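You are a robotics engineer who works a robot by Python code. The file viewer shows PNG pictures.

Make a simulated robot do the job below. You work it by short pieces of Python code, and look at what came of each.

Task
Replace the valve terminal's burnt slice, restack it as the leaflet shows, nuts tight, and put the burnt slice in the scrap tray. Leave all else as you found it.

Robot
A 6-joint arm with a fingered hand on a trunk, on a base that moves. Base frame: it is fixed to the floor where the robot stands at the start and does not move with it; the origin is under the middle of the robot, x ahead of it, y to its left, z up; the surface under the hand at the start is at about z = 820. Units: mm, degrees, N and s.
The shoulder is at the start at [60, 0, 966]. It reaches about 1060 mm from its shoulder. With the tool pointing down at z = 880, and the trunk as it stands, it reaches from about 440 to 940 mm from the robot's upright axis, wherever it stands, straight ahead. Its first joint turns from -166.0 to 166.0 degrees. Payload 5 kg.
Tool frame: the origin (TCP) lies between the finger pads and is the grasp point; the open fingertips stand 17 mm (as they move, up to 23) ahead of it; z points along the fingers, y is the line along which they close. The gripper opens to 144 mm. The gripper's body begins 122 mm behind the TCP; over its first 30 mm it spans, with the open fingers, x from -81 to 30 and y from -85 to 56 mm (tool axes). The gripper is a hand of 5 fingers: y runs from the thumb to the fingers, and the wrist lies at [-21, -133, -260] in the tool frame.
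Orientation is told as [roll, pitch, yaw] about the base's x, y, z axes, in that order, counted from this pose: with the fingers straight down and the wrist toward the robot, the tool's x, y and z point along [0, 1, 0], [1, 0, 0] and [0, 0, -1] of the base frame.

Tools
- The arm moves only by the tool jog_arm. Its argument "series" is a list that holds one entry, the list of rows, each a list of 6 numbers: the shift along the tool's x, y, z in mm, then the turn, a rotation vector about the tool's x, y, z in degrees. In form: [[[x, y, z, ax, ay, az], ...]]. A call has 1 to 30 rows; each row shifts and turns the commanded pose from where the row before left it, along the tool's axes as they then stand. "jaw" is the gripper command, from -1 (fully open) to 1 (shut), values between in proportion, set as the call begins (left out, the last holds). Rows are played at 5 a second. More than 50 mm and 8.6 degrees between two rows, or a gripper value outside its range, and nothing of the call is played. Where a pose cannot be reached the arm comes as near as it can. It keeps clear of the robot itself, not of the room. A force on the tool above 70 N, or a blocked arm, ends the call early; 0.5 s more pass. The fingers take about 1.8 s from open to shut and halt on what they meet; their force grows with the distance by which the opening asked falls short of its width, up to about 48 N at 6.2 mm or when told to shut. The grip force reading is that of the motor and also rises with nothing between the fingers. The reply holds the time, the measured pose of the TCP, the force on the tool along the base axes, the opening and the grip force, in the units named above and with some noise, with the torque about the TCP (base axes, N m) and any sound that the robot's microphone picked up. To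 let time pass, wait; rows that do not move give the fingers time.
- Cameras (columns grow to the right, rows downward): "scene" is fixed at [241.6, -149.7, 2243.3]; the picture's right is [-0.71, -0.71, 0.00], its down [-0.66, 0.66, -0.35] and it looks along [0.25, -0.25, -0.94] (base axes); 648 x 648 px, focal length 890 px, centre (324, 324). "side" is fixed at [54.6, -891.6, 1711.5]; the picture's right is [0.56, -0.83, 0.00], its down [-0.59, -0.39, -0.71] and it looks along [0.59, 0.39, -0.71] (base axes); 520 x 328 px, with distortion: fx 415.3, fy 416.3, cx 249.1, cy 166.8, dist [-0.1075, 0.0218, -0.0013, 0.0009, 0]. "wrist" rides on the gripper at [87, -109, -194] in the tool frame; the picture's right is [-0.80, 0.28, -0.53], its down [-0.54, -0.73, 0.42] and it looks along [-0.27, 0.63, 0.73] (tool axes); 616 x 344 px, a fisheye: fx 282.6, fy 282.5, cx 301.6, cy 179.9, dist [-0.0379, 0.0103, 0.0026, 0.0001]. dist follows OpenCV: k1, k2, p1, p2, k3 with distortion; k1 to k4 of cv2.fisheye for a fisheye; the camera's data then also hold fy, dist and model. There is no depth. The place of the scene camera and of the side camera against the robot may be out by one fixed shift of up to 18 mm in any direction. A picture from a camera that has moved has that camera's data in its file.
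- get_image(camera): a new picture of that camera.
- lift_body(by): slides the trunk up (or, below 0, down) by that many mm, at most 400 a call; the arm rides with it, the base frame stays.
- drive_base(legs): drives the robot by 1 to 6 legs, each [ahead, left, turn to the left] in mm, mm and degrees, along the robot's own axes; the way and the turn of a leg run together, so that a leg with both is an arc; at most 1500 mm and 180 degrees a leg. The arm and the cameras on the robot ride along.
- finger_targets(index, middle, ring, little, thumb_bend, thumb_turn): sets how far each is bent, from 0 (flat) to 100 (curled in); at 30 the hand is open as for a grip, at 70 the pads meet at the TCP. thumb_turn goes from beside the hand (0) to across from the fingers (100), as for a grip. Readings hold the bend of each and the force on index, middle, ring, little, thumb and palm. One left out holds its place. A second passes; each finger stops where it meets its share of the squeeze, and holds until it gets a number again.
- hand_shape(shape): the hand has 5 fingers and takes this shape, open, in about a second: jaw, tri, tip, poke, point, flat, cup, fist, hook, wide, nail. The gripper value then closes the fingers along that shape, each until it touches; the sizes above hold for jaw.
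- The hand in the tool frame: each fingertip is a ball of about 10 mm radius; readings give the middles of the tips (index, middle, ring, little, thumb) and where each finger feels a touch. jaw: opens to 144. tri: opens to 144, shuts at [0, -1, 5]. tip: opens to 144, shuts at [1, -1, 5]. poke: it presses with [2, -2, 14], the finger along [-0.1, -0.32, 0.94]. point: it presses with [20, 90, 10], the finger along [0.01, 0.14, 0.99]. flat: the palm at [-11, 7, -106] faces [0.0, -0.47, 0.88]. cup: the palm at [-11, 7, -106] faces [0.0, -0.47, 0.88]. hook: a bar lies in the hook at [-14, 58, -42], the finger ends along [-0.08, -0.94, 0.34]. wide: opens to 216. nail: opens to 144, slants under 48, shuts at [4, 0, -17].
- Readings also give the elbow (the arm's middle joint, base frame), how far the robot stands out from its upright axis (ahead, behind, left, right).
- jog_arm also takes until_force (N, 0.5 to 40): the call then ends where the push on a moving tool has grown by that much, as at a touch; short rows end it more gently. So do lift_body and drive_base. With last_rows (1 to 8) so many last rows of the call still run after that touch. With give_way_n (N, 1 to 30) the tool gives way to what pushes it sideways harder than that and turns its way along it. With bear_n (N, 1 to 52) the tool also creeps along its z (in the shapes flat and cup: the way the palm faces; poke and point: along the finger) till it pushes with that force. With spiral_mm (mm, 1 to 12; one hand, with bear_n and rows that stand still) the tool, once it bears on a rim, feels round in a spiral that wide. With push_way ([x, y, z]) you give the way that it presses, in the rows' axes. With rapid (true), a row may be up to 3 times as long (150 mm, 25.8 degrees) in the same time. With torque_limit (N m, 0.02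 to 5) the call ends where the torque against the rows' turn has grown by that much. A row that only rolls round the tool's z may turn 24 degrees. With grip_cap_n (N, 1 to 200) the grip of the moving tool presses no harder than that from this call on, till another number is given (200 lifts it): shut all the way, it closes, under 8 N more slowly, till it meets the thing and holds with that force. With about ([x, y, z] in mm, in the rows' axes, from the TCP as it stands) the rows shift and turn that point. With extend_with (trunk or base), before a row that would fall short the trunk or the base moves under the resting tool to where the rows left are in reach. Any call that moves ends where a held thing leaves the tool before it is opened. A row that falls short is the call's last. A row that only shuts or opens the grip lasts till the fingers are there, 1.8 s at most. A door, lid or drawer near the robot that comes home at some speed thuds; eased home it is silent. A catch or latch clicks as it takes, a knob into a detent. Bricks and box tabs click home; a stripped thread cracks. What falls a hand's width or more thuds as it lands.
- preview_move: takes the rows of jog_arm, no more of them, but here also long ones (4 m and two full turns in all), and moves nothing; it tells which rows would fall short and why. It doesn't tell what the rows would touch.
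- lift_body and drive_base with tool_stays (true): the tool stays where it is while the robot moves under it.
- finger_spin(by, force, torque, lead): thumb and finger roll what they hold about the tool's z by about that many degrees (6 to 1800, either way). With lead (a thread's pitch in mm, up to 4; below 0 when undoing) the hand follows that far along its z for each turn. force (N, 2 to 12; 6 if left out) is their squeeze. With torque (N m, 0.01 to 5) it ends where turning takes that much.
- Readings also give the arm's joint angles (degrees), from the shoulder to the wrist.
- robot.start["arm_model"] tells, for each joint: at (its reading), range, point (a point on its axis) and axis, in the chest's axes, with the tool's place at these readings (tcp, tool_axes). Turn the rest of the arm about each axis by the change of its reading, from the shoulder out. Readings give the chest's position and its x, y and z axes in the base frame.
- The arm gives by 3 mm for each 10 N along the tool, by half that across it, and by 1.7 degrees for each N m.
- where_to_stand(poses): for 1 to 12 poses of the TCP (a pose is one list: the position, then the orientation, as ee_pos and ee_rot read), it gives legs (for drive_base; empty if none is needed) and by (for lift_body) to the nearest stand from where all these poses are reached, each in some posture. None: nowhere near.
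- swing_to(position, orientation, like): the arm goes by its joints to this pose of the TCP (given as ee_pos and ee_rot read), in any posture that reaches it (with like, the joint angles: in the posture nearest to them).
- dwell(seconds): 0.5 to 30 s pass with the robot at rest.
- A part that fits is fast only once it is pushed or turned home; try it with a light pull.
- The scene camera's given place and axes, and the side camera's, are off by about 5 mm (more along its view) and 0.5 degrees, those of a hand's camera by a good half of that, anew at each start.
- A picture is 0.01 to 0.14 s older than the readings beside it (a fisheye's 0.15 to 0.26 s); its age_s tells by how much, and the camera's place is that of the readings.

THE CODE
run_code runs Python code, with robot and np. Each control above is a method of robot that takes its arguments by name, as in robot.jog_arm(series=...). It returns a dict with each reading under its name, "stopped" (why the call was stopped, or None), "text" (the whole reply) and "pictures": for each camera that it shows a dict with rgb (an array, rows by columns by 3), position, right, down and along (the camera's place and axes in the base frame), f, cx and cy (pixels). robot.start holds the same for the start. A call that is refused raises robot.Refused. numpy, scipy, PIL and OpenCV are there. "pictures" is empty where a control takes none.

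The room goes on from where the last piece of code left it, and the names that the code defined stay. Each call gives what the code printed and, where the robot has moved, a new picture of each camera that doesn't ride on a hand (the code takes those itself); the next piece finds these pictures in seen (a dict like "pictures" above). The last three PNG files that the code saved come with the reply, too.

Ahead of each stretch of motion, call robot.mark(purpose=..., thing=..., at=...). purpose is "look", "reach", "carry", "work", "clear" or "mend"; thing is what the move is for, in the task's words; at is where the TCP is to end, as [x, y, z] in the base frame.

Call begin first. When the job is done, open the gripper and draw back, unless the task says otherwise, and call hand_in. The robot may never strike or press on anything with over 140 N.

Request:
begin()

```text
The code runs in /workdir/runs/start0.
time: 0.0
ee_pos: [536.2, -48.2, 1174.9]
ee_rot: [0.0, 0.0, 0.0]
force: [0.4, -0.9, -0.4]
wrist_torque: [-0.05, -0.04, 0.0]
finger_gap: 143.8
grasp_force: 0.0
shape: jaw
bend: [30.0, 30.0, 30.0, 30.0, 30.0, 97.0]
finger forces: [0.0, 0.1, 0.0, 0.0, 0.1, 0.0]
fingertips: [[9.0, 81.0, 4.6], [-15.1, 82.0, 6.3], [-38.9, 82.8, 0.2], [-61.5, 80.2, -25.5], [-0.1, -82.5, 3.1]]
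joint angles: [11.5, -13.6, 0.0, 92.5, -13.9, 76.5, -34.0]
elbow: [14.7, 8.5, 1315.7]
trunk travel left (down, up): [-375.0, 215.0]
robot x, y, heading: [1.4, -1.4, -0.0]
stands out: [644.0, 319.0, 319.0, 319.0]
chest position: [-0.0, -0.3, 966.0]
chest axes: [[1.0, 0.0, -0.0004], [0.0, 1.0, -0.0003], [0.0004, 0.0003, 1.0]]
at 0 s; pictures: scene, side
```

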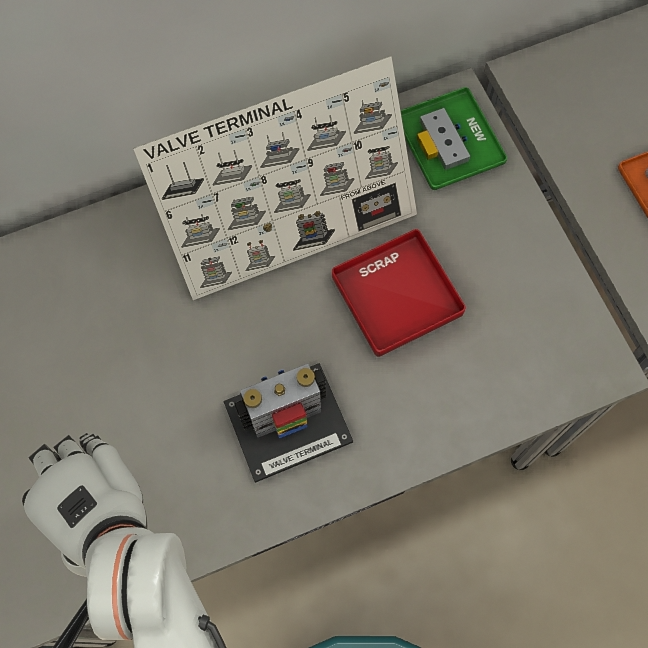

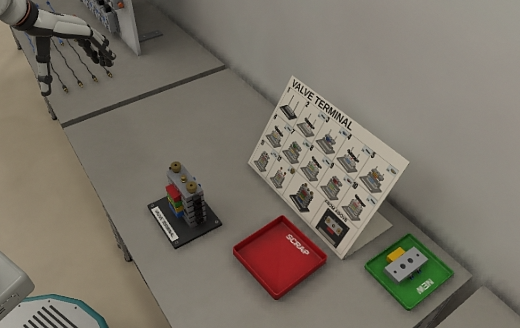

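```python
from PIL import Image
import cv2, json
print(robot.start.keys())
print(robot.start['arm_model'])
P=robot.start['pictures']
for k,v in P.items():
    print(k,{a:(b if a!='rgb' else b.shape) for a,b in v.items()})
def crop(img,box,s,name):
    im=Image.fromarray(img).crop(box)
    im=im.resize((int(im.width*s),int(im.height*s)),Image.LANCZOS); im.save(name)
crop(P['scene']['rgb'],(125,45,430,310),4.5,'a.png')
crop(P['scene']['rgb'],(210,345,370,495),7,'b.png')
crop(P['side']['rgb'],(135,145,235,255),9,'c.png')
```

```text
dict_keys(['stopped', 'text', 'time', 'ee_pos', 'ee_rot', 'force', 'wrist_torque', 'finger_gap', 'grasp_force', 'shape', 'bend', 'finger forces', 'fingertips', 'joint angles', 'elbow', 'trunk travel left (down, up)', 'robot x, y, heading', 'stands out', 'chest position', 'chest axes', 'pictures', 'arm_model'])
{'at': [11.47, -13.65, 0.0, 92.52, -13.94, 76.54, -33.97], 'range': [[-164.0, 164.0], [-84.0, 118.0], [0.0, 0.0], [2.0, 147.0], [-164.0, 164.0], [-164.0, 164.0], [-172.0, 172.0]], 'point': [[59.7, -0.2, -171.4], [59.6, -0.3, 0.3], [35.0, 4.7, 103.4], [14.9, 8.7, 353.2], [133.8, -15.5, 417.0], [402.0, -69.9, 470.9], [444.2, -69.9, 415.0]], 'axis': [[0.0004, 0.0003, -1.0], [0.1988, 0.98, 0.0003], [0.0, 0.0, 0.0], [0.1988, 0.98, 0.0003], [0.9616, -0.1951, 0.1932], [0.6875, 0.7181, -0.1077], [0.6022, 0.0002, -0.7984]], 'slides': [False, False, False, False, False, False, False], 'tcp': [535.5, -48.5, 210.8], 'tool_axes': [[0.0001, 1.0, 0.0003], [1.0, -0.0001, 0.0005], [0.0005, 0.0003, -1.0]]}
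scene {'position': array([ 241.6, -149.7, 2243.3]), 'right': array([-0.7078, -0.7065,  0.    ]), 'down': array([-0.6623,  0.6635, -0.3479]), 'along': array([ 0.2458, -0.2462, -0.9375]), 'f': 890.2, 'cx': 324.0, 'cy': 324.0, 'age_s': 0.064, 'rgb': (648, 648, 3)}
wrist {'position': array([ 427.3,   40.3, 1369.5]), 'right': array([ 0.2844, -0.7962,  0.534 ]), 'down': array([-0.7264, -0.5425, -0.422 ]), 'along': array([ 0.6257, -0.2678, -0.7326]), 'f': 282.6, 'cx': 301.6, 'cy': 179.9, 'fy': 282.5, 'dist': array([-0.0379,  0.0103,  0.0026,  0.0001]), 'model': 'fisheye', 'age_s': 0.211, 'rgb': (344, 616, 3)}
side {'position': array([  54.6, -891.6, 1711.5]), 'right': array([ 0.5561, -0.8311,  0.    ]), 'down': array([-0.588 , -0.3934, -0.7068]), 'along': array([ 0.5874,  0.393 , -0.7074]), 'f': 415.3, 'cx': 249.1, 'cy': 166.8, 'fy': 416.3, 'dist': array([-0.1075,  0.0218, -0.0013,  0.0009,  0.    ]), 'model': 'radial', 'age_s': 0.044, 'rgb': (328, 520, 3)}
at 0 s; pictures: a.png, b.png, c.png
```

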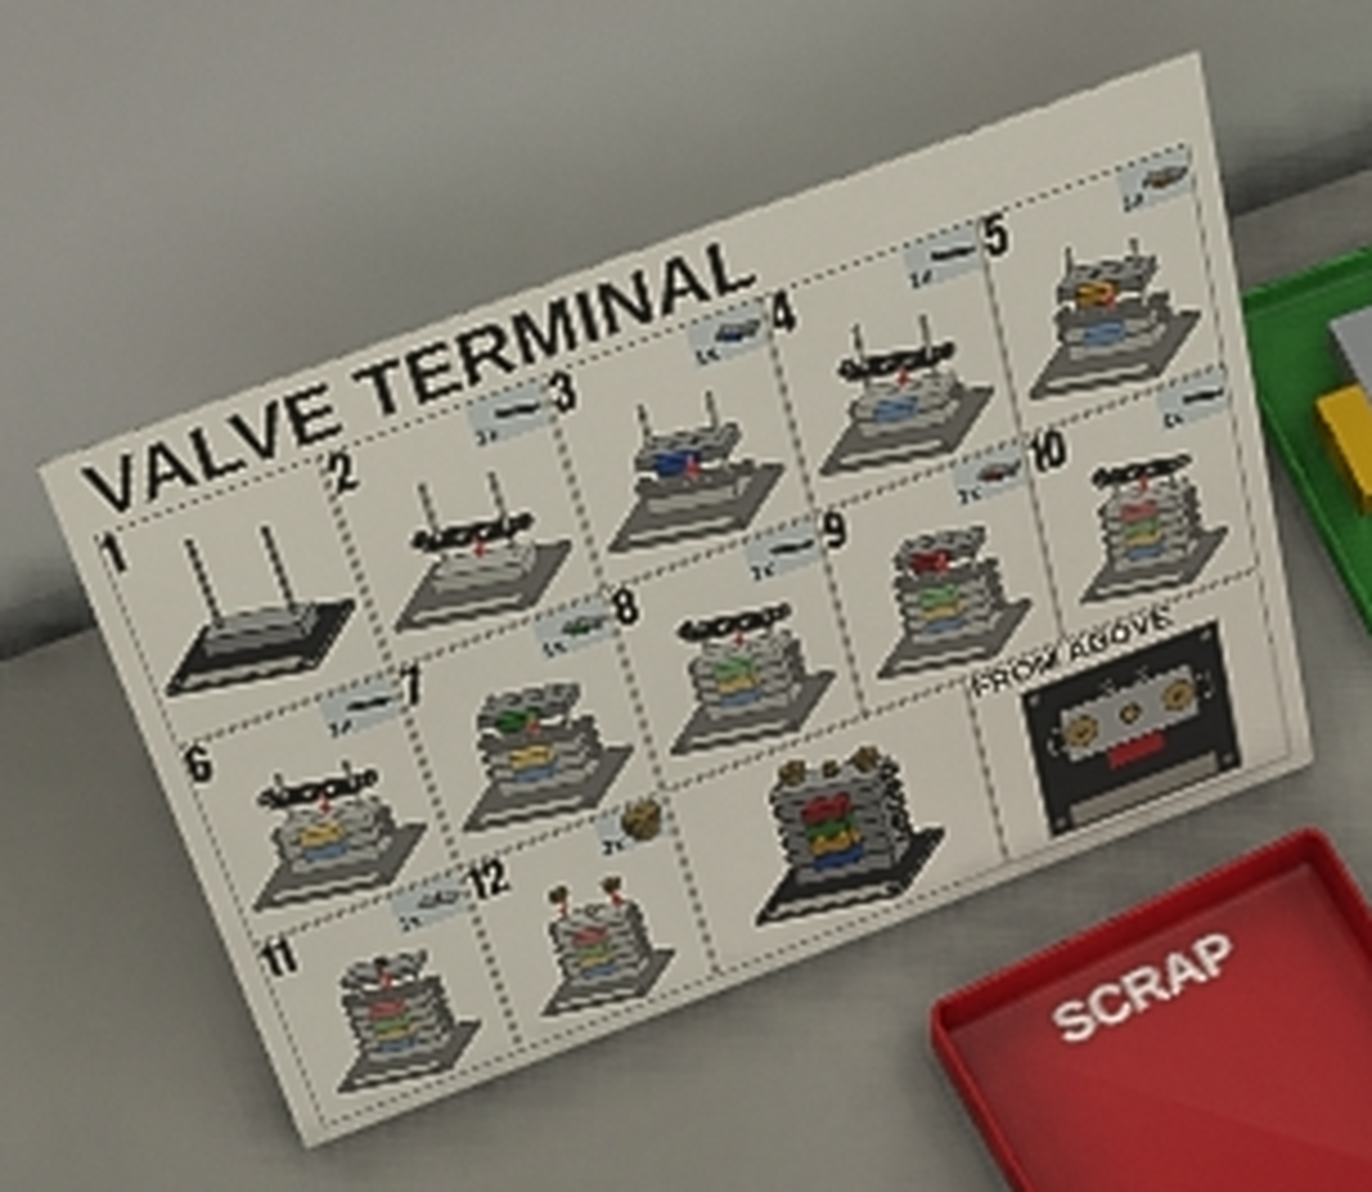

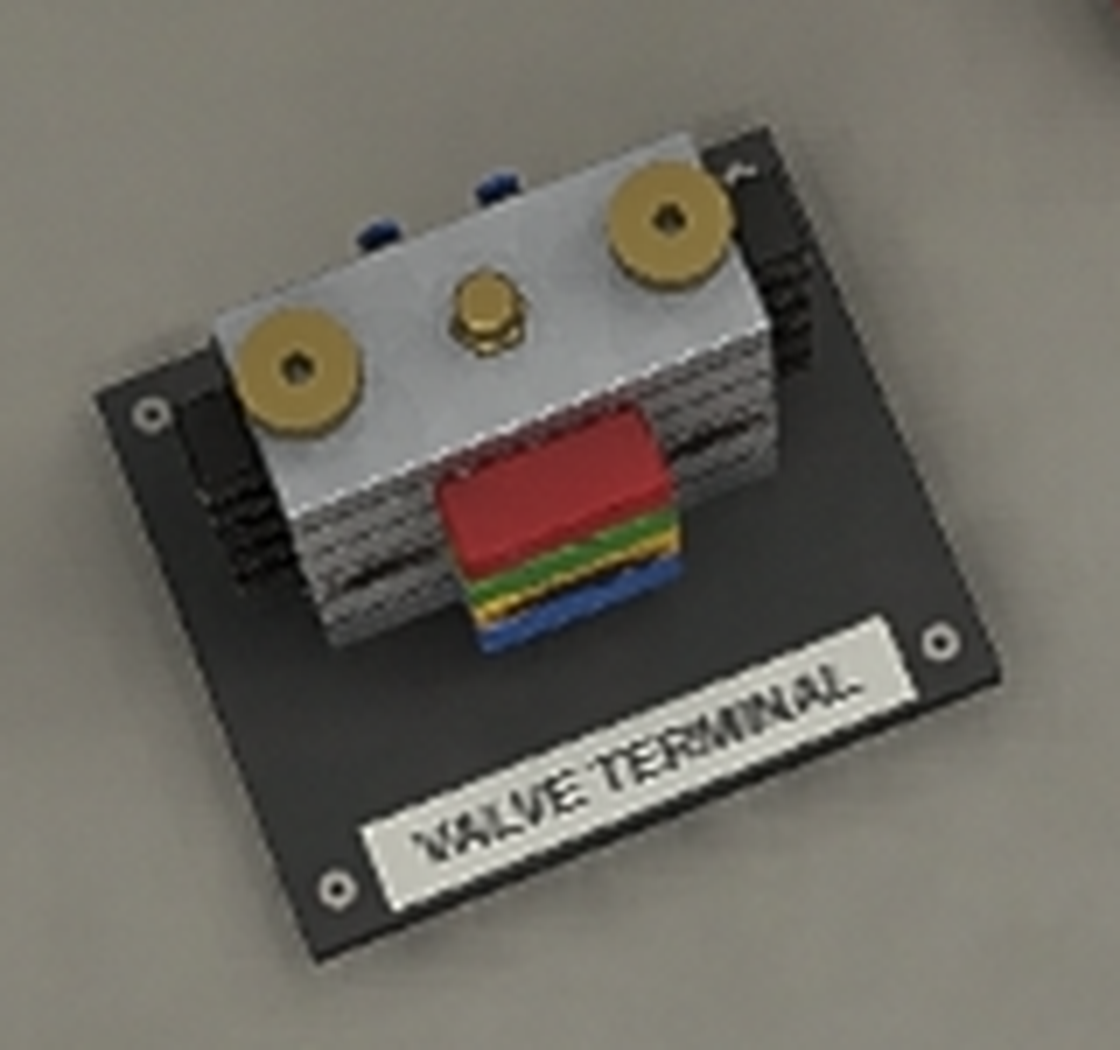

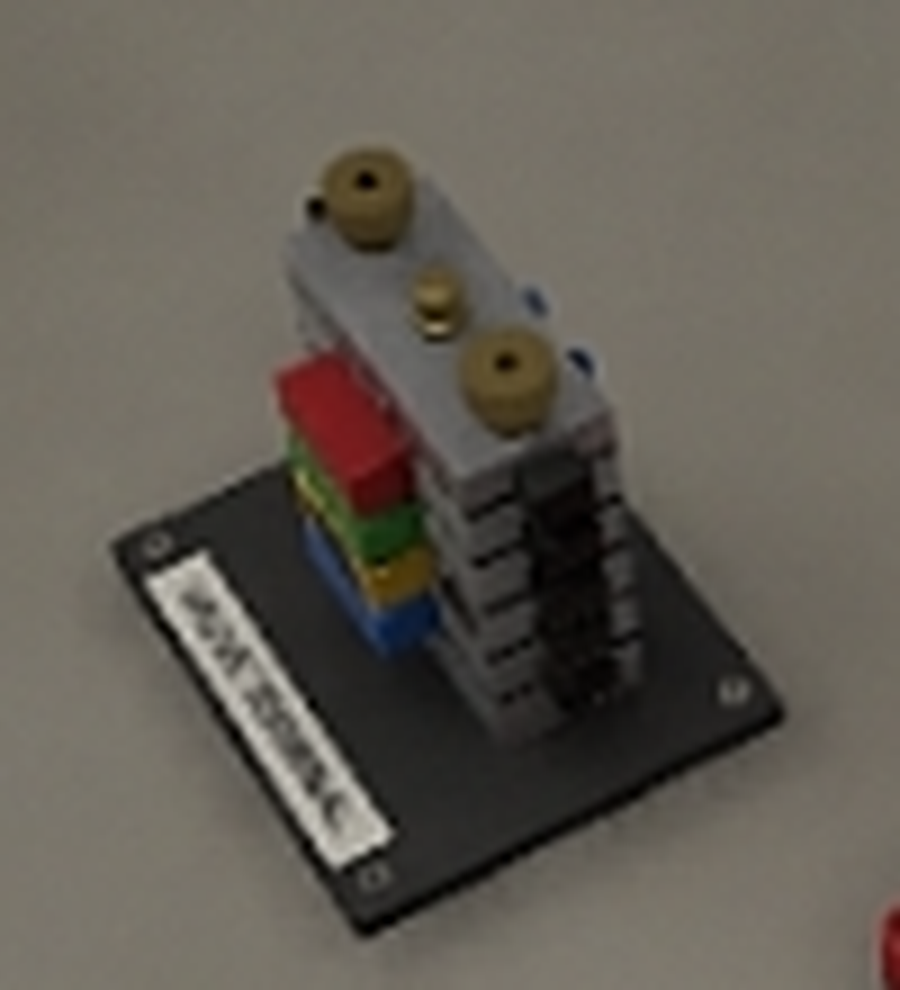

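```python
def getpic(cam):
    r=robot.get_image(camera=cam); return r['pictures'][cam]
def avg(cam,n=8):
    ps=[getpic(cam) for i in range(n)]
    p=dict(ps[-1]); p['rgb']=np.clip(np.mean([q['rgb'].astype(float) for q in ps],0),0,255).round().astype(np.uint8); return p
S0=avg('scene',10); D0=avg('side',10); W0=avg('wrist',4)
Image.fromarray(W0['rgb']).resize((1232,688),Image.LANCZOS).save('a.png')
crop(S0['rgb'],(395,75,520,200),8,'b.png')
crop(D0['rgb'],(355,225,465,320),9,'c.png')
print(robot.get_image(camera='scene')['text'])
```

```text
taken
at 0 s; pictures: a.png, b.png, c.png
```

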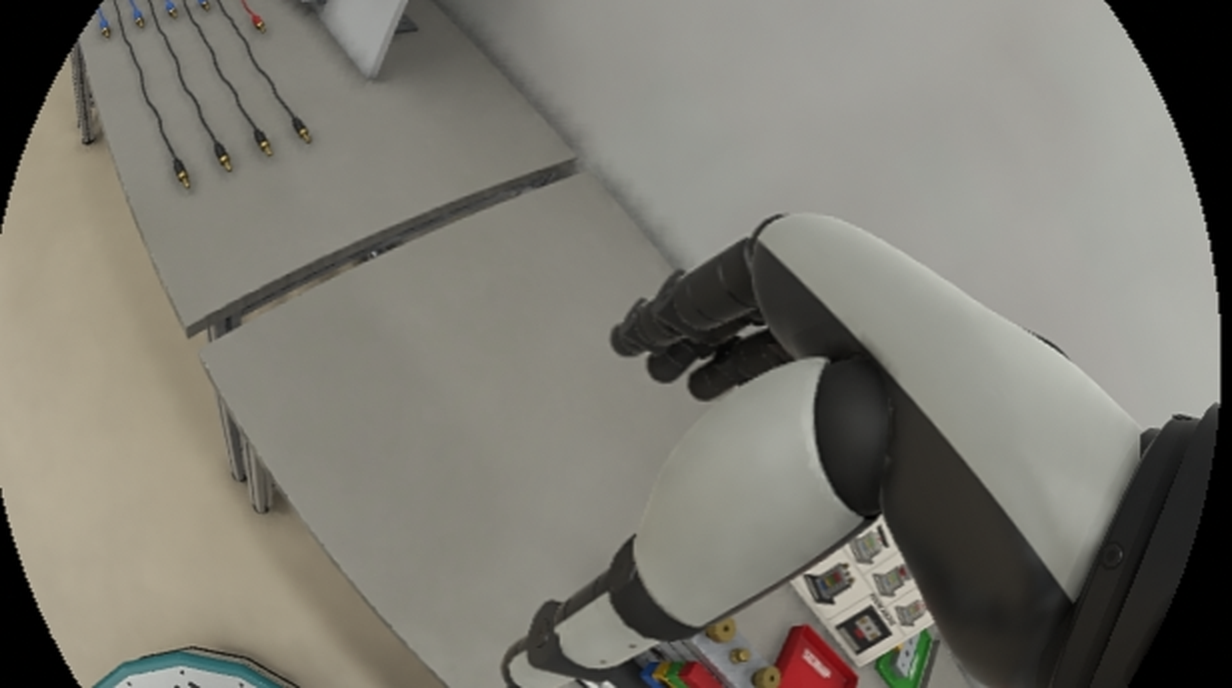

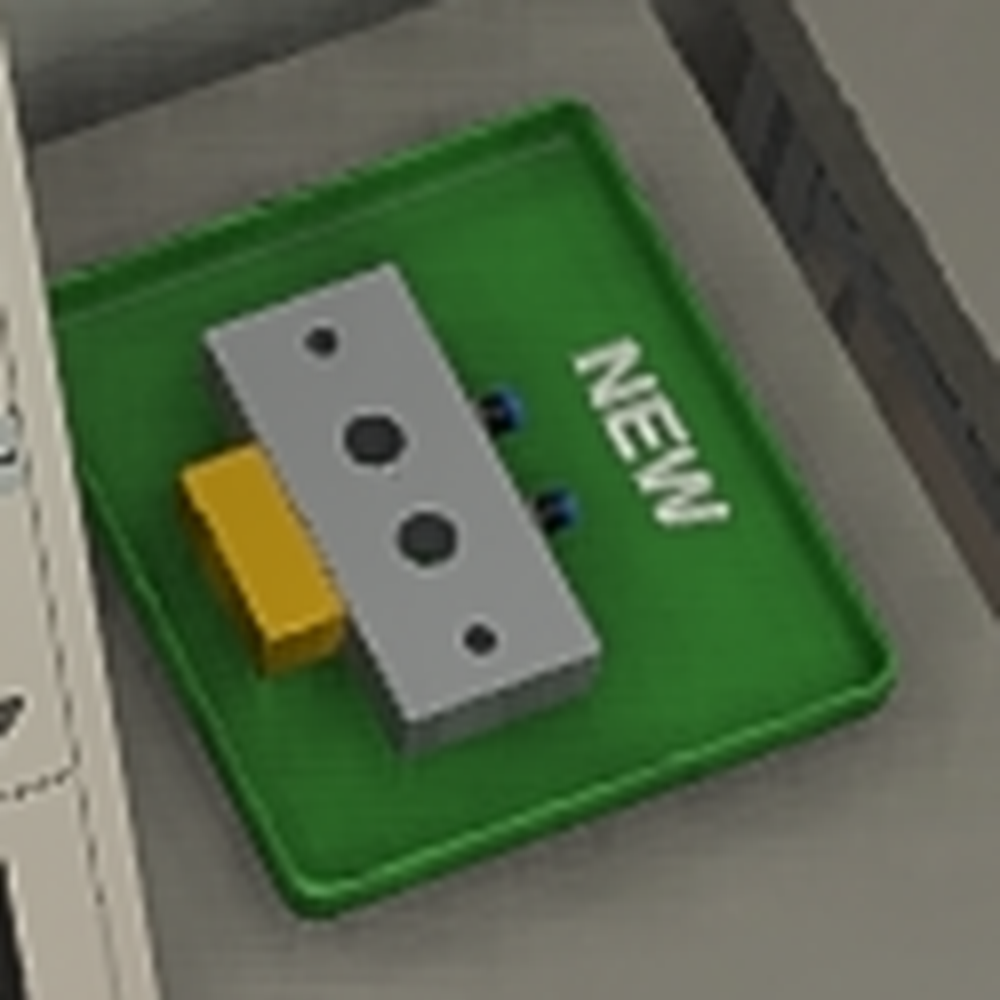

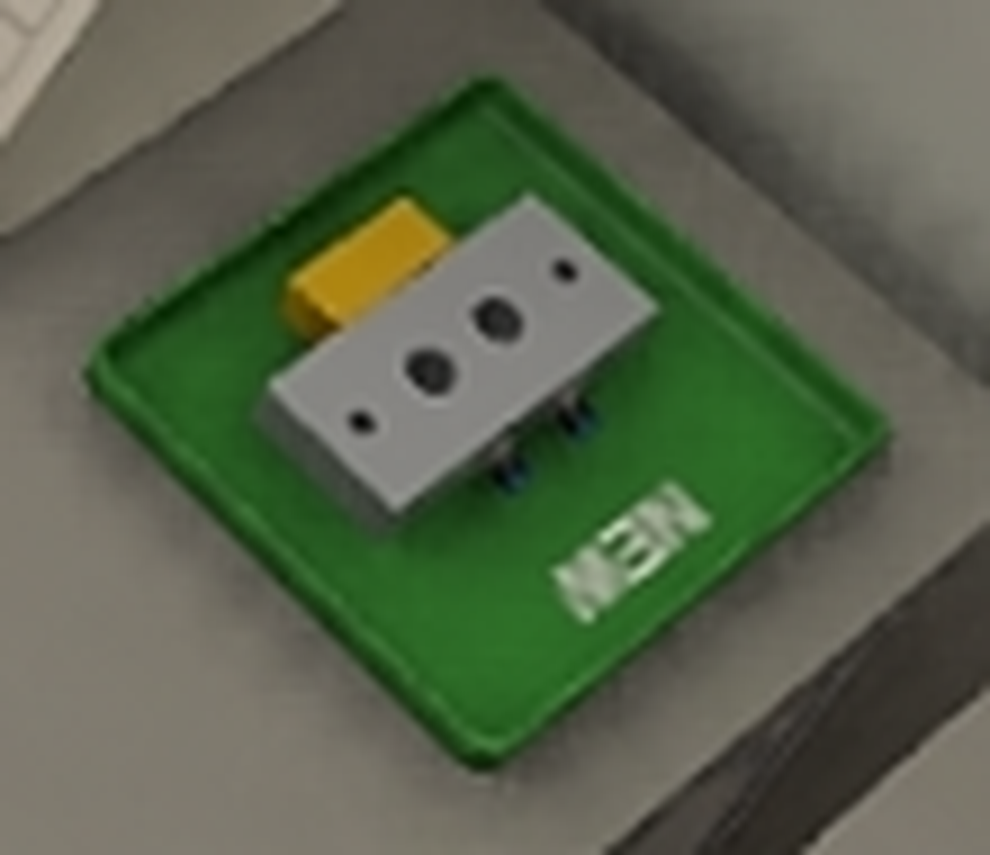

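```python
from scipy.spatial.transform import Rotation as Rot
from scipy.optimize import least_squares
def camR(p): return np.array([p['right'],p['down'],p['along']]).T
def ray(p,uv):
    K=np.array([[p['f'],0,p['cx']],[0,p.get('fy',p['f']),p['cy']],[0,0,1.]])
    pt=np.array(uv,float).reshape(1,1,2)
    m=p.get('model')
    if m=='fisheye':
        x=(uv[0]-p['cx'])/p['f']; y=(uv[1]-p['cy'])/p['fy']; td=np.hypot(x,y); t=td; k=p['dist']
        for i in range(20): t=td/(1+k[0]*t**2+k[1]*t**4+k[2]*t**6+k[3]*t**8)
        d=np.array([np.sin(t)*x/td,np.sin(t)*y/td,np.cos(t)])
    elif m=='radial':
        n=cv2.undistortPoints(pt,K,np.array(p['dist']))[0,0]; d=np.array([n[0],n[1],1])
    else: d=np.array([(uv[0]-p['cx'])/p['f'],(uv[1]-p['cy'])/p['f'],1])
    d=camR(p)@d; return d/np.linalg.norm(d)
def proj(p,X):
    X=np.atleast_2d(np.array(X,float)); c=(X-p['position'])@camR(p); m=p.get('model')
    if m=='fisheye':
        r=np.hypot(c[:,0],c[:,1]); t=np.arctan2(r,c[:,2]); k=p['dist']
        td=t*(1+k[0]*t**2+k[1]*t**4+k[2]*t**6+k[3]*t**8); x=td*c[:,0]/r; y=td*c[:,1]/r
    else:
        x=c[:,0]/c[:,2]; y=c[:,1]/c[:,2]
        if m=='radial':
            k1,k2,p1,p2,k3=p['dist']; r2=x*x+y*y; g=1+k1*r2+k2*r2**2+k3*r2**3
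            x,y=x*g+2*p1*x*y+p2*(r2+2*x*x), y*g+p1*(r2+2*y*y)+2*p2*x*y
    return np.stack([x*p['f']+p['cx'],y*p.get('fy',p['f'])+p['cy']],1)
def onz(p,uv,z):
    d=ray(p,uv); return p['position']+d*(z-p['position'][2])/d[2]
def tri(obs):
    A=np.zeros((3,3)); b=np.zeros(3)
    for p,uv in obs:
        d=ray(p,uv); M=np.eye(3)-np.outer(d,d); A+=M; b+=M@p['position']
    X=np.linalg.solve(A,b)
    return X,[float(np.linalg.norm(np.cross(X-p['position'],ray(p,uv)))) for p,uv in obs]
np.set_printoptions(precision=1,suppress=True,linewidth=160)
def c2(box,s,u,v): return (box[0]+u/s-0.5,box[1]+v/s-0.5)
sb=lambda u,v:c2((210,345),7,u,v); db=lambda u,v:c2((135,145),9,u,v)
sn=lambda u,v:c2((395,75),8,u,v); dn=lambda u,v:c2((355,225),9,u,v)
pairs={'nutL':(sb(297,368),db(366,180)),'nutR':(sb(669,218),db(506,361)),'plug':(sb(487,300),db(436,288)),
'scrFL':(sb(337,889),db(156,545)),'scrFR':(sb(940,641),db(374,877)),'scrBR':(sb(740,172),db(734,690)),
'topFR':(sb(772,320),db(462,481)),'topBR':(sb(688,132),db(612,405)),'topFL':(sb(292,514),db(285,247)),
'redFL':(sb(466,572),db(277,376)),'redFR':(sb(674,488),db(354,476)),
'newh1':(sn(321,341),dn(565,270)),'newh2':(sn(480,639),dn(362,421)),
'nc1':(sn(203,335),dn(530,194)),'nc2':(sn(392,262),dn(660,306)),'nc3':(sn(601,650),dn(397,512)),'nc4':(sn(410,724),dn(268,385)),
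'y1':(sn(181,468),dn(406,197)),'y2':(sn(270,640),dn(287,286))}
T={}
for k,(a,b) in pairs.items():
    X,e=tri([(S0,a),(D0,b)]); T[k]=X; print(k,X,np.round(e,1))
print(np.linalg.norm(T['nutL']-T['nutR']),np.linalg.norm(T['newh1']-T['newh2']))
for n,uv in dict(sc1=(333,269),sc2=(417,230),sc3=(466,309),sc4=(378,354),lf1=(193,299),lf2=(417,214),tabR=(648,388),tabL=(195,578),tabB=(472,69),tabBL=(0,238)).items(): print(n,onz(S0,uv,820 if n[:2]!='sc' else 840))
print(tri([(S0,(134,148)),(D0,(292,75))]),tri([(S0,(391,57)),(D0,(409,162))]),tri([(S0,(193,299)),(D0,(248,163))]),tri([(S0,(417,214)),(D0,(342,259))]))
```

```text
nutL [ 566.7 -325.6  978.9] [0.5 0.5]
nutR [ 534.2 -403.4  981.1] [0.6 0.6]
plug [ 550.1 -364.8  973.1] [1. 1.]
scrFL [ 508.  -267.7  839. ] [0. 0.]
scrFR [ 451.2 -404.4  842.7] [0.2 0.2]
scrBR [ 561.2 -450.1  844.5] [1.6 1.6]
topFR [ 507.5 -407.2  960.4] [0.3 0.3]
topBR [ 550.1 -424.1  961.3] [0.1 0.1]
topFL [ 550.  -305.9  955.4] [0.7 0.7]
redFL [ 519.3 -325.9  940.2] [0.6 0.6]
redFR [ 501.  -370.1  943.2] [1.3 1.3]
newh1 [ 738.2 -929.6  867.3] [5. 5.]
newh2 [ 661.8 -898.4  868. ] [3.8 3.8]
nc1 [ 759.  -913.5  864.7] [5. 5.]
nc2 [ 740.3 -955.5  868.4] [5.2 5.2]
nc3 [ 641.2 -915.5  867.8] [3.6 3.6]
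nc4 [ 659.4 -873.1  866.1] [3.2 3.2]
y1 [ 738.7 -884.4  865.2] [4.9 4.9]
y2 [ 695.1 -866.9  863.4] [5. 5.]
84.35112453489785 82.48343444277009
sc1 [ 669.9 -600.6  840. ]
sc2 [ 618.3 -757.4  840. ]
sc3 [ 458.6 -707.1  840. ]
sc4 [ 508.5 -544.   840. ]
lf1 [ 807.  -396.5  820. ]
lf2 [ 645.3 -789.3  820. ]
tabR [ 153.7 -823.5  820. ]
tabL [460.4 -87.2 820. ]
tabB [  781.5 -1090.3   820. ]
tabBL [1135.  -233.4  820. ]
(array([ 937.8, -447.3, 1089.3]), [5.026385758781512, 5.026385758781149]) (array([ 775.2, -830.4, 1096.7]), [5.589581070695269, 5.589581070695123]) (array([ 799. , -392.6,  833.1]), [3.0200925197032684, 3.0200925197034225]) (array([ 635.9, -775.6,  848.2]), [1.529445254582489, 1.529445254582519])
at 0 s; pictures: none, as the robot has not moved
```

```python
def cropg(img,box,s,name,g=0.55,interp=Image.BICUBIC):
    a=(255*(img.astype(float)/255)**g).clip(0,255).astype(np.uint8)
    im=Image.fromarray(a).crop(box); im=im.resize((int(im.width*s),int(im.height*s)),interp)
    if name: im.save(name)
    return im
S0=avg('scene',30); D0=avg('side',30)
cropg(S0['rgb'],(225,355,345,450),11,'a.png')
cropg(D0['rgb'],(155,155,220,235),14,'b.png')
cropg(S0['rgb'],(280,175,410,260),10,'c.png',0.7)
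```

```text
at 0 s; pictures: a.png, b.png, c.png
```

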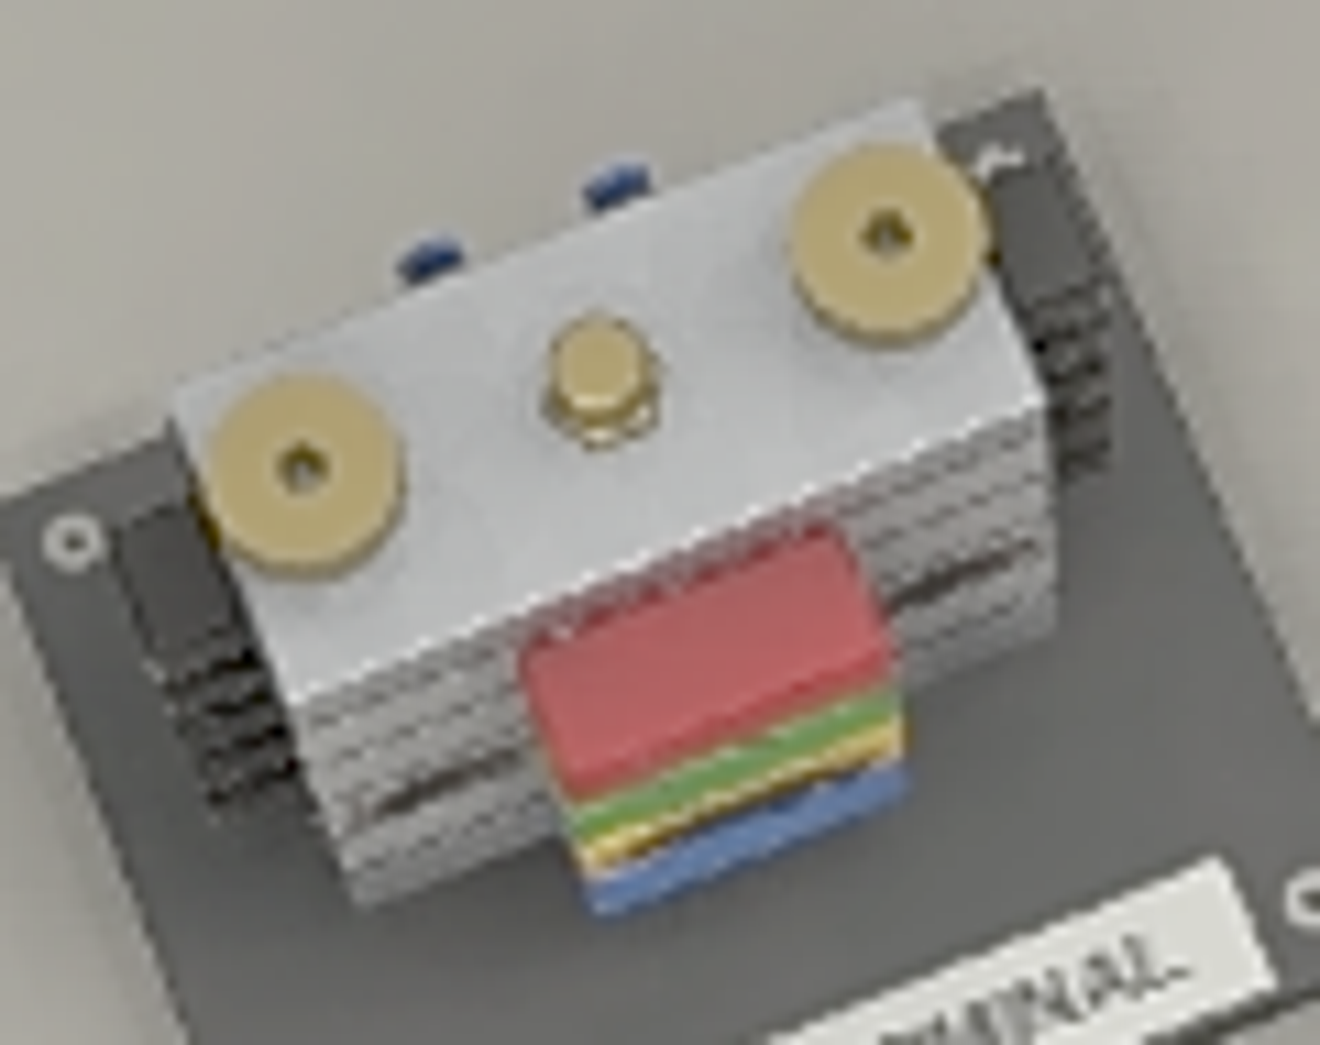

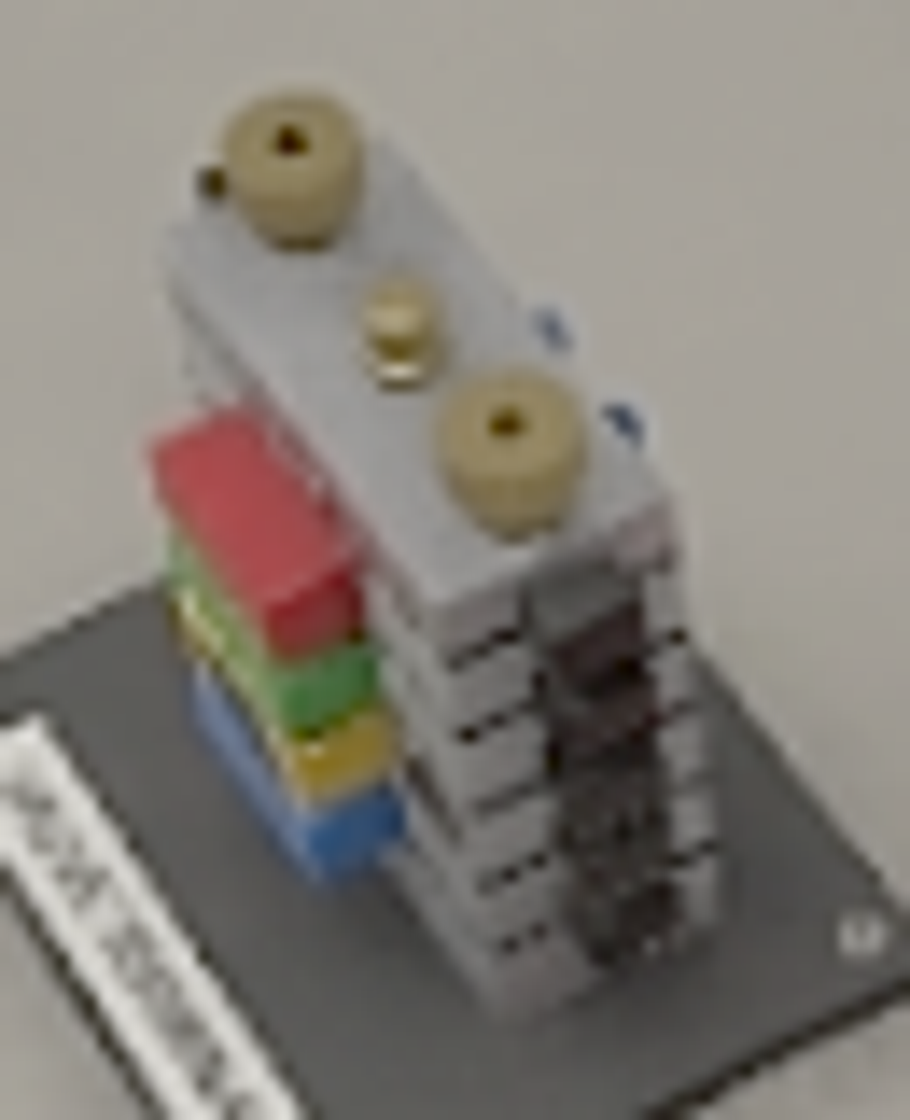

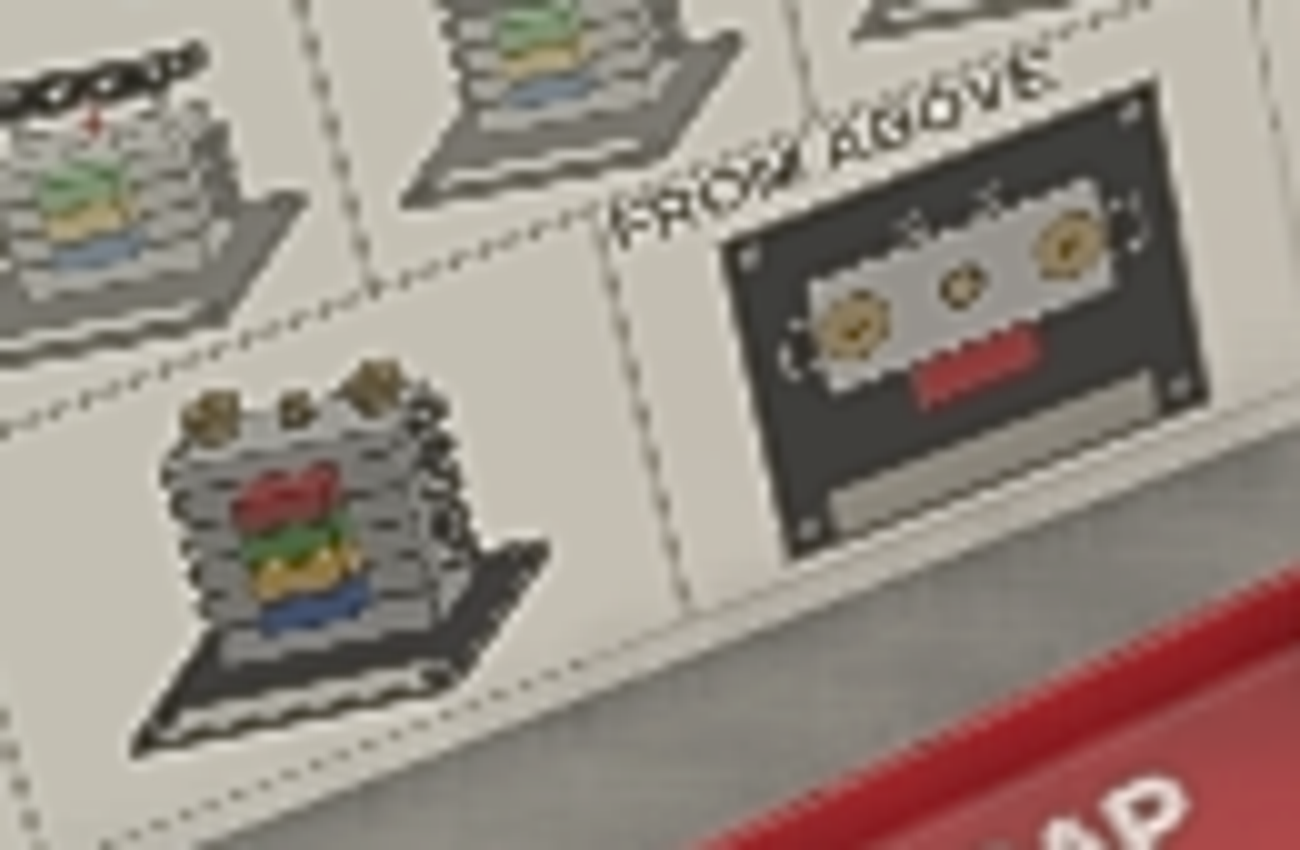

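```python
AM=robot.start['arm_model']
R0=np.array([[0,1,0],[1,0,0],[0,0,-1.]]).T
def Rtool(rpy): return Rot.from_euler('xyz',rpy,degrees=True).as_matrix()@R0
def rpy_of(R): return Rot.from_matrix(R@R0.T).as_euler('xyz',degrees=True)
JI=[0,1,3,4,5,6]
def fk(q,full=False):
    R=np.eye(3); t=np.zeros(3); pts=[]
    for k,i in enumerate(JI):
        ax=np.array(AM['axis'][i]); ax=ax/np.linalg.norm(ax); p=np.array(AM['point'][i])
        pts.append(R@p+t)
        Ri=Rot.from_rotvec(ax*np.radians(q[k]-AM['at'][i])).as_matrix()
        t=R@(p-Ri@p)+t; R=R@Ri
    P=R@np.array(AM['tcp'])+t; RR=R@np.array(AM['tool_axes']).T
    return (P,RR,pts) if full else (P,RR)
LO=np.array([AM['range'][i][0] for i in JI]); HI=np.array([AM['range'][i][1] for i in JI])
def ik(P,R,q0,base=(0,0,0),cz=966):
    Rb=Rot.from_euler('z',base[2],degrees=True).as_matrix()
    Pc=Rb.T@(np.array(P)-np.array([base[0],base[1],cz])); Rc=Rb.T@R
    def f(q):
        p,r=fk(q); return np.r_[p-Pc,300*Rot.from_matrix(r@Rc.T).as_rotvec()]
    s=least_squares(f,np.clip(q0,LO+.1,HI-.1),bounds=(LO,HI),max_nfev=60); return s.x,np.linalg.norm(s.fun)
Q0=np.array([AM['at'][i] for i in JI])
TH=-22.7
ea=np.array([np.cos(np.radians(TH)),np.sin(np.radians(TH)),0]); eb=np.array([-ea[1],ea[0],0]); ez=np.array([0,0,1.])
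def AB(a,b,z): return a*ea+b*eb+z*ez
def toAB(X): X=np.array(X); return np.array([X@ea,X@eb,X[2]])
for k in T: print(k,toAB(T[k]))
tests={'term0':(648,-126,960,0),'term0hi':(648,-126,1040,0),'term90':(648,-126,890,90),'term90hi':(648,-126,1040,90),'term-90':(648,-126,890,-90),
'park0':(648,80,835,0),'park90':(648,80,835,90),'park90b':(780,40,835,90),'park90c':(560,-320,835,90),'scrap90':(771,-385,845,90),'scrap45':(771,-385,845,45),'new':(997,-575,845,0),'newhi':(997,-575,960,0)}
for st in [(60,-300,TH),(100,-330,TH),(100,-420,TH)]:
  for cz in [966,1060]:
    B=AB(st[0],st[1],0); base=(B[0],B[1],st[2]); print('stand',st,cz)
    for k,(a,b,z,y) in tests.items():
        q,e=ik(AB(a,b,z),Rtool([0,0,TH+y]),Q0,base,cz); print('   ',k,q,round(e,1))
```

```text
nutL [648.4 -81.7 978.9]
nutR [ 648.5 -166.   981.1]
plug [ 648.3 -124.3  973.1]
scrFL [572.  -50.9 839. ]
scrFR [ 572.3 -198.9  842.7]
scrBR [ 691.4 -198.6  844.5]
topFR [ 625.3 -179.8  960.4]
topBR [ 671.2 -178.9  961.3]
topFL [625.4 -70.  955.4]
redFL [ 604.8 -100.3  940.2]
redFR [ 605.  -148.1  943.2]
newh1 [1039.7 -572.8  867.3]
newh2 [ 957.3 -573.4  868. ]
nc1 [1052.7 -549.8  864.7]
nc2 [1051.7 -595.8  868.4]
nc3 [ 944.9 -597.2  867.8]
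nc4 [ 945.3 -551.   866.1]
y1 [1022.8 -530.8  865.2]
y2 [ 975.8 -531.5  863.4]
stand (60, -300, -22.7) 966
    term0 [-21.2  -2.4 112.1 -32.3  43.2  23.1] 0.0
    term0hi [-21.2  -4.3 102.8 -31.9  55.7  14.1] 0.0
    term90 [  -4.3   20.7   93.7   17.2   80.8 -125.1] 0.0
    term90hi [  -4.3   16.7   77.8    5.9  100.9 -120.6] 0.0
    term-90 [-31.2  27.3  84.1 -66.3 109.5  91.9] 0.0
    park0 [-42.3  21.5 100.8 -53.8  42.5  61.6] 0.0
    park90 [ -24.2   31.8   85.3   25.2   63.7 -106. ] 0.0
    park90b [ -16.9   52.4   50.8   14.4   82.1 -108.1] 0.0
    park90c [  18.3   14.8  110.2   11.8   86.  -150.3] 0.0
    scrap90 [  18.    50.8   52.3   -0.4  109.5 -147.4] 0.0
    scrap45 [  18.7   31.4   84.3   24.6   63.3 -103.1] 0.0
    new [ 21.6  74.3  11.8  -2.8  65.1 -42.9] 32.6
    newhi [ 21.6  66.5  11.8  -5.6  71.2 -42.7] 51.9
stand (60, -300, -22.7) 1060
    term0 [-21.2   3.2 119.9 -38.3  29.   38.3] 0.0
    term0hi [-21.2  -1.8 113.5 -32.7  41.   24.9] 0.0
    term90 [  -4.3   27.    98.7   24.5   70.3 -129.9] 0.0
    term90hi [  -4.3   18.2   89.    13.    87.8 -122.9] 0.0
    term-90 [-31.2  33.   89.3 -60.8  96.8 103.5] 0.0
    park0 [-42.3  29.6 103.8 -64.5  33.9  79.4] 0.0
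    park90 [ -24.2   38.8   88.4   33.7   55.1 -112.6] 0.0
    park90b [ -16.9   57.4   55.4   20.4   72.9 -111.5] 0.0
    park90c [  18.3   23.7  113.3   19.2   74.2 -154. ] 0.0
    scrap90 [  18.    55.6   57.2    5.1   98.6 -147.8] 0.0
    scrap45 [  18.7   38.1   87.8   33.3   54.6 -109.8] 0.0
    new [ 21.6  80.9  11.8   0.4  58.7 -43. ] 25.2
    newhi [ 21.6  72.8  11.8  -3.4  66.4 -42.9] 35.3
stand (100, -330, -22.7) 966
    term0 [-27.3  -6.3 116.1 -37.7  45.7  30.9] 0.0
    term0hi [-27.3  -8.2 106.7 -36.7  58.1  20.9] 0.0
    term90 [  -7.9   15.1  101.3   19.9   76.1 -122.2] 0.0
    term90hi [  -7.9   10.5   86.     8.2   96.  -116.6] 0.0
    term-90 [-35.9  24.6  88.1 -65.2 111.   95.5] 0.0
    park0 [-47.6  20.5 102.3 -56.4  45.8  66.4] 0.0
    park90 [ -28.5   28.3   90.6   27.6   58.9 -102.6] 0.0
    park90b [ -20.3   46.    61.9   18.    75.  -106. ] 0.0
    park90c [  16.3    8.1  119.    14.3   82.6 -148.9] 0.0
    scrap90 [  16.5   40.9   69.     4.4  100.7 -146. ] 0.0
    scrap45 [  17.1   24.2   95.3   27.9   58.9 -103.6] 0.0
    new [ 20.7  68.1  21.3  -3.2  66.  -43.1] 0.0
    newhi [ 20.7  65.2  11.8  -8.8  77.9 -43.7] 18.9
stand (100, -330, -22.7) 1060
    term0 [-27.3  -0.5 124.1 -44.8  31.8  47.7] 0.0
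    term0hi [-27.3  -5.7 117.5 -38.2  43.6  33. ] 0.0
    term90 [  -7.9   22.   106.4   28.1   65.6 -128.1] 0.0
    term90hi [  -7.9   12.4   96.7   15.4   83.1 -119.6] 0.0
    term-90 [-35.9  30.5  93.2 -59.3  97.7 107.2] 0.0
    park0 [-47.6  28.7 105.3 -66.2  37.3  83.6] 0.0
    park90 [ -28.5   35.7   93.7   37.3   50.4 -110.5] 0.0
    park90b [ -20.3   51.7   65.7   24.5   66.2 -110.2] 0.0
    park90c [  16.3   17.9  122.2   22.6   70.2 -153.8] 0.0
    scrap90 [  16.6   46.7   73.     9.8   90.3 -147.4] 0.0
    scrap45 [  17.1   31.7   98.7   38.1   50.1 -112. ] 0.0
    new [ 20.7  68.5  33.7   4.3  51.3 -43.3] 0.0
    newhi [ 20.7  71.7  11.8  -6.4  72.9 -43.7] 1.0
stand (100, -420, -22.7) 966
    term0 [-37.5   1.4 107.9 -45.2  51.8  41.6] 0.0
    term0hi [-37.5  -0.5  98.7 -44.1  63.3  31. ] 0.0
    term90 [ -17.5   18.1   97.3   22.4   70.1 -112. ] 0.0
    term90hi [ -17.5   13.8   81.7   10.    89.5 -105.5] 0.0
    term-90 [-42.5  34.1  73.6 -68.6 121.8  92.8] 0.0
    park0 [-53.4  30.8  86.8 -56.1  54.3  64.2] 0.0
    park90 [-35.8  35.8  78.8  24.7  57.6 -92.1] 0.0
    park90b [-27.   54.5  47.3  15.   76.2 -96.5] 0.0
    park90c [   4.5    5.7  121.9   21.3   74.6 -138.6] 0.0
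    scrap90 [   8.8   37.3   74.8    9.9   92.6 -138. ] 0.0
    scrap45 [  7.9  21.3  99.5  30.3  51.1 -94.7] 0.0
    new [ 14.   55.8  43.5  -2.   52.6 -33.6] 0.0
    newhi [ 14.   64.4  11.8 -13.8  80.2 -37.6] 0.6
stand (100, -420, -22.7) 1060
    term0 [-37.5   6.8 115.6 -51.3  39.3  57.5] 0.0
    term0hi [-37.5   2.  109.3 -45.8  49.8  43.7] 0.0
    term90 [ -17.5   24.7  102.3   31.2   60.  -118.6] 0.0
    term90hi [ -17.5   15.6   92.6   17.6   76.9 -109. ] 0.0
    term-90 [-42.5  39.1  79.2 -60.8 107.8 105. ] 0.0
    park0 [-53.4  37.9  89.9 -61.5  45.8  77.4] 0.0
    park90 [-35.8  42.5  82.   33.9  49.  -99.1] 0.0
    park90b [ -27.    59.2   52.2   21.5   66.8 -100.1] 0.0
    park90c [   4.5   15.9  125.1   31.1   62.9 -146. ] 0.0
    scrap90 [   8.8   43.5   78.6   15.6   82.6 -140.5] 0.0
    scrap45 [   7.9   29.1  102.9   42.8   42.4 -105.2] 0.0
    new [ 14.   59.9  49.4   3.9  41.1 -33.9] 0.0
    newhi [ 14.   55.5  41.1  -3.5  55.8 -33.8] 0.0
at 0 s; pictures: none, as the robot has not moved
```

```python
B=AB(92,-435,0); print(B)
for uv in [(648,648),(648,450),(420,648),(515,462)]: print(toAB(onz(S0,uv,0)))
LOG=[]
def show(r,keys=('time','ee_pos','ee_rot','force','wrist_torque','finger_gap','grasp_force','finger forces','stopped')):
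    print(' | '.join(f"{k}={r.get(k)}" for k in keys))
robot.mark(purpose='reach',thing='nuts of the valve terminal',at=[536+B[0],-48+B[1],1175])
r=robot.drive_base(legs=[[float(B[0]-1.4),float(B[1]+1.4),0]]); print(r['text']); last=r
W1=avg('wrist',8)
Image.fromarray(W1['rgb']).resize((1540,860),Image.LANCZOS).save('a.png')
print({k:v for k,v in W1.items() if k!='rgb'})
```

```text
[ -83.  -436.8    0. ]
[   1.9 -759.8    0. ]
[ 418.5 -996.2   -0. ]
[ 207.3 -260.4    0. ]
[ 519.9 -668.1    0. ]
time: 2.8
ee_pos: [452.7, -484.6, 1175.3]
ee_rot: [-0.1, 0.0, -0.2]
force: [-0.3, -0.6, -0.4]
wrist_torque: [-0.02, 0.01, 0.01]
finger_gap: 143.8
grasp_force: 0.1
shape: jaw
bend: [30.0, 30.0, 30.0, 30.0, 30.0, 97.0]
finger forces: [0.0, 0.1, 0.0, 0.1, 0.0, 0.0]
fingertips: [[9.0, 81.0, 4.6], [-15.1, 82.0, 6.3], [-38.9, 82.8, 0.2], [-61.5, 80.2, -25.5], [-0.1, -82.5, 3.1]]
joint angles: [11.5, -13.6, 0.0, 92.5, -14.0, 76.6, -34.0]
elbow: [-67.0, -427.0, 1323.0]
trunk travel left (down, up): [-375.0, 215.0]
robot x, y, heading: [-83.9, -432.2, -0.5]
stands out: [644.0, 319.0, 319.0, 319.0]
chest position: [-83.7, -433.4, 966.2]
chest axes: [[1.0, -0.0044, -0.0004], [0.0044, 1.0, -0.0005], [0.0004, 0.0005, 1.0]]
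{'position': array([ 343.8, -394.7, 1369.8]), 'right': array([ 0.3, -0.8,  0.5]), 'down': array([-0.7, -0.5, -0.4]), 'along': array([ 0.6, -0.3, -0.7]), 'f': 282.6, 'cx': 301.6, 'cy': 179.9, 'fy': 282.5, 'dist': array([-0.,  0.,  0.,  0.]), 'model': 'fisheye', 'age_s': 0.204}
at 3 s; pictures: scene, side, a.png
```

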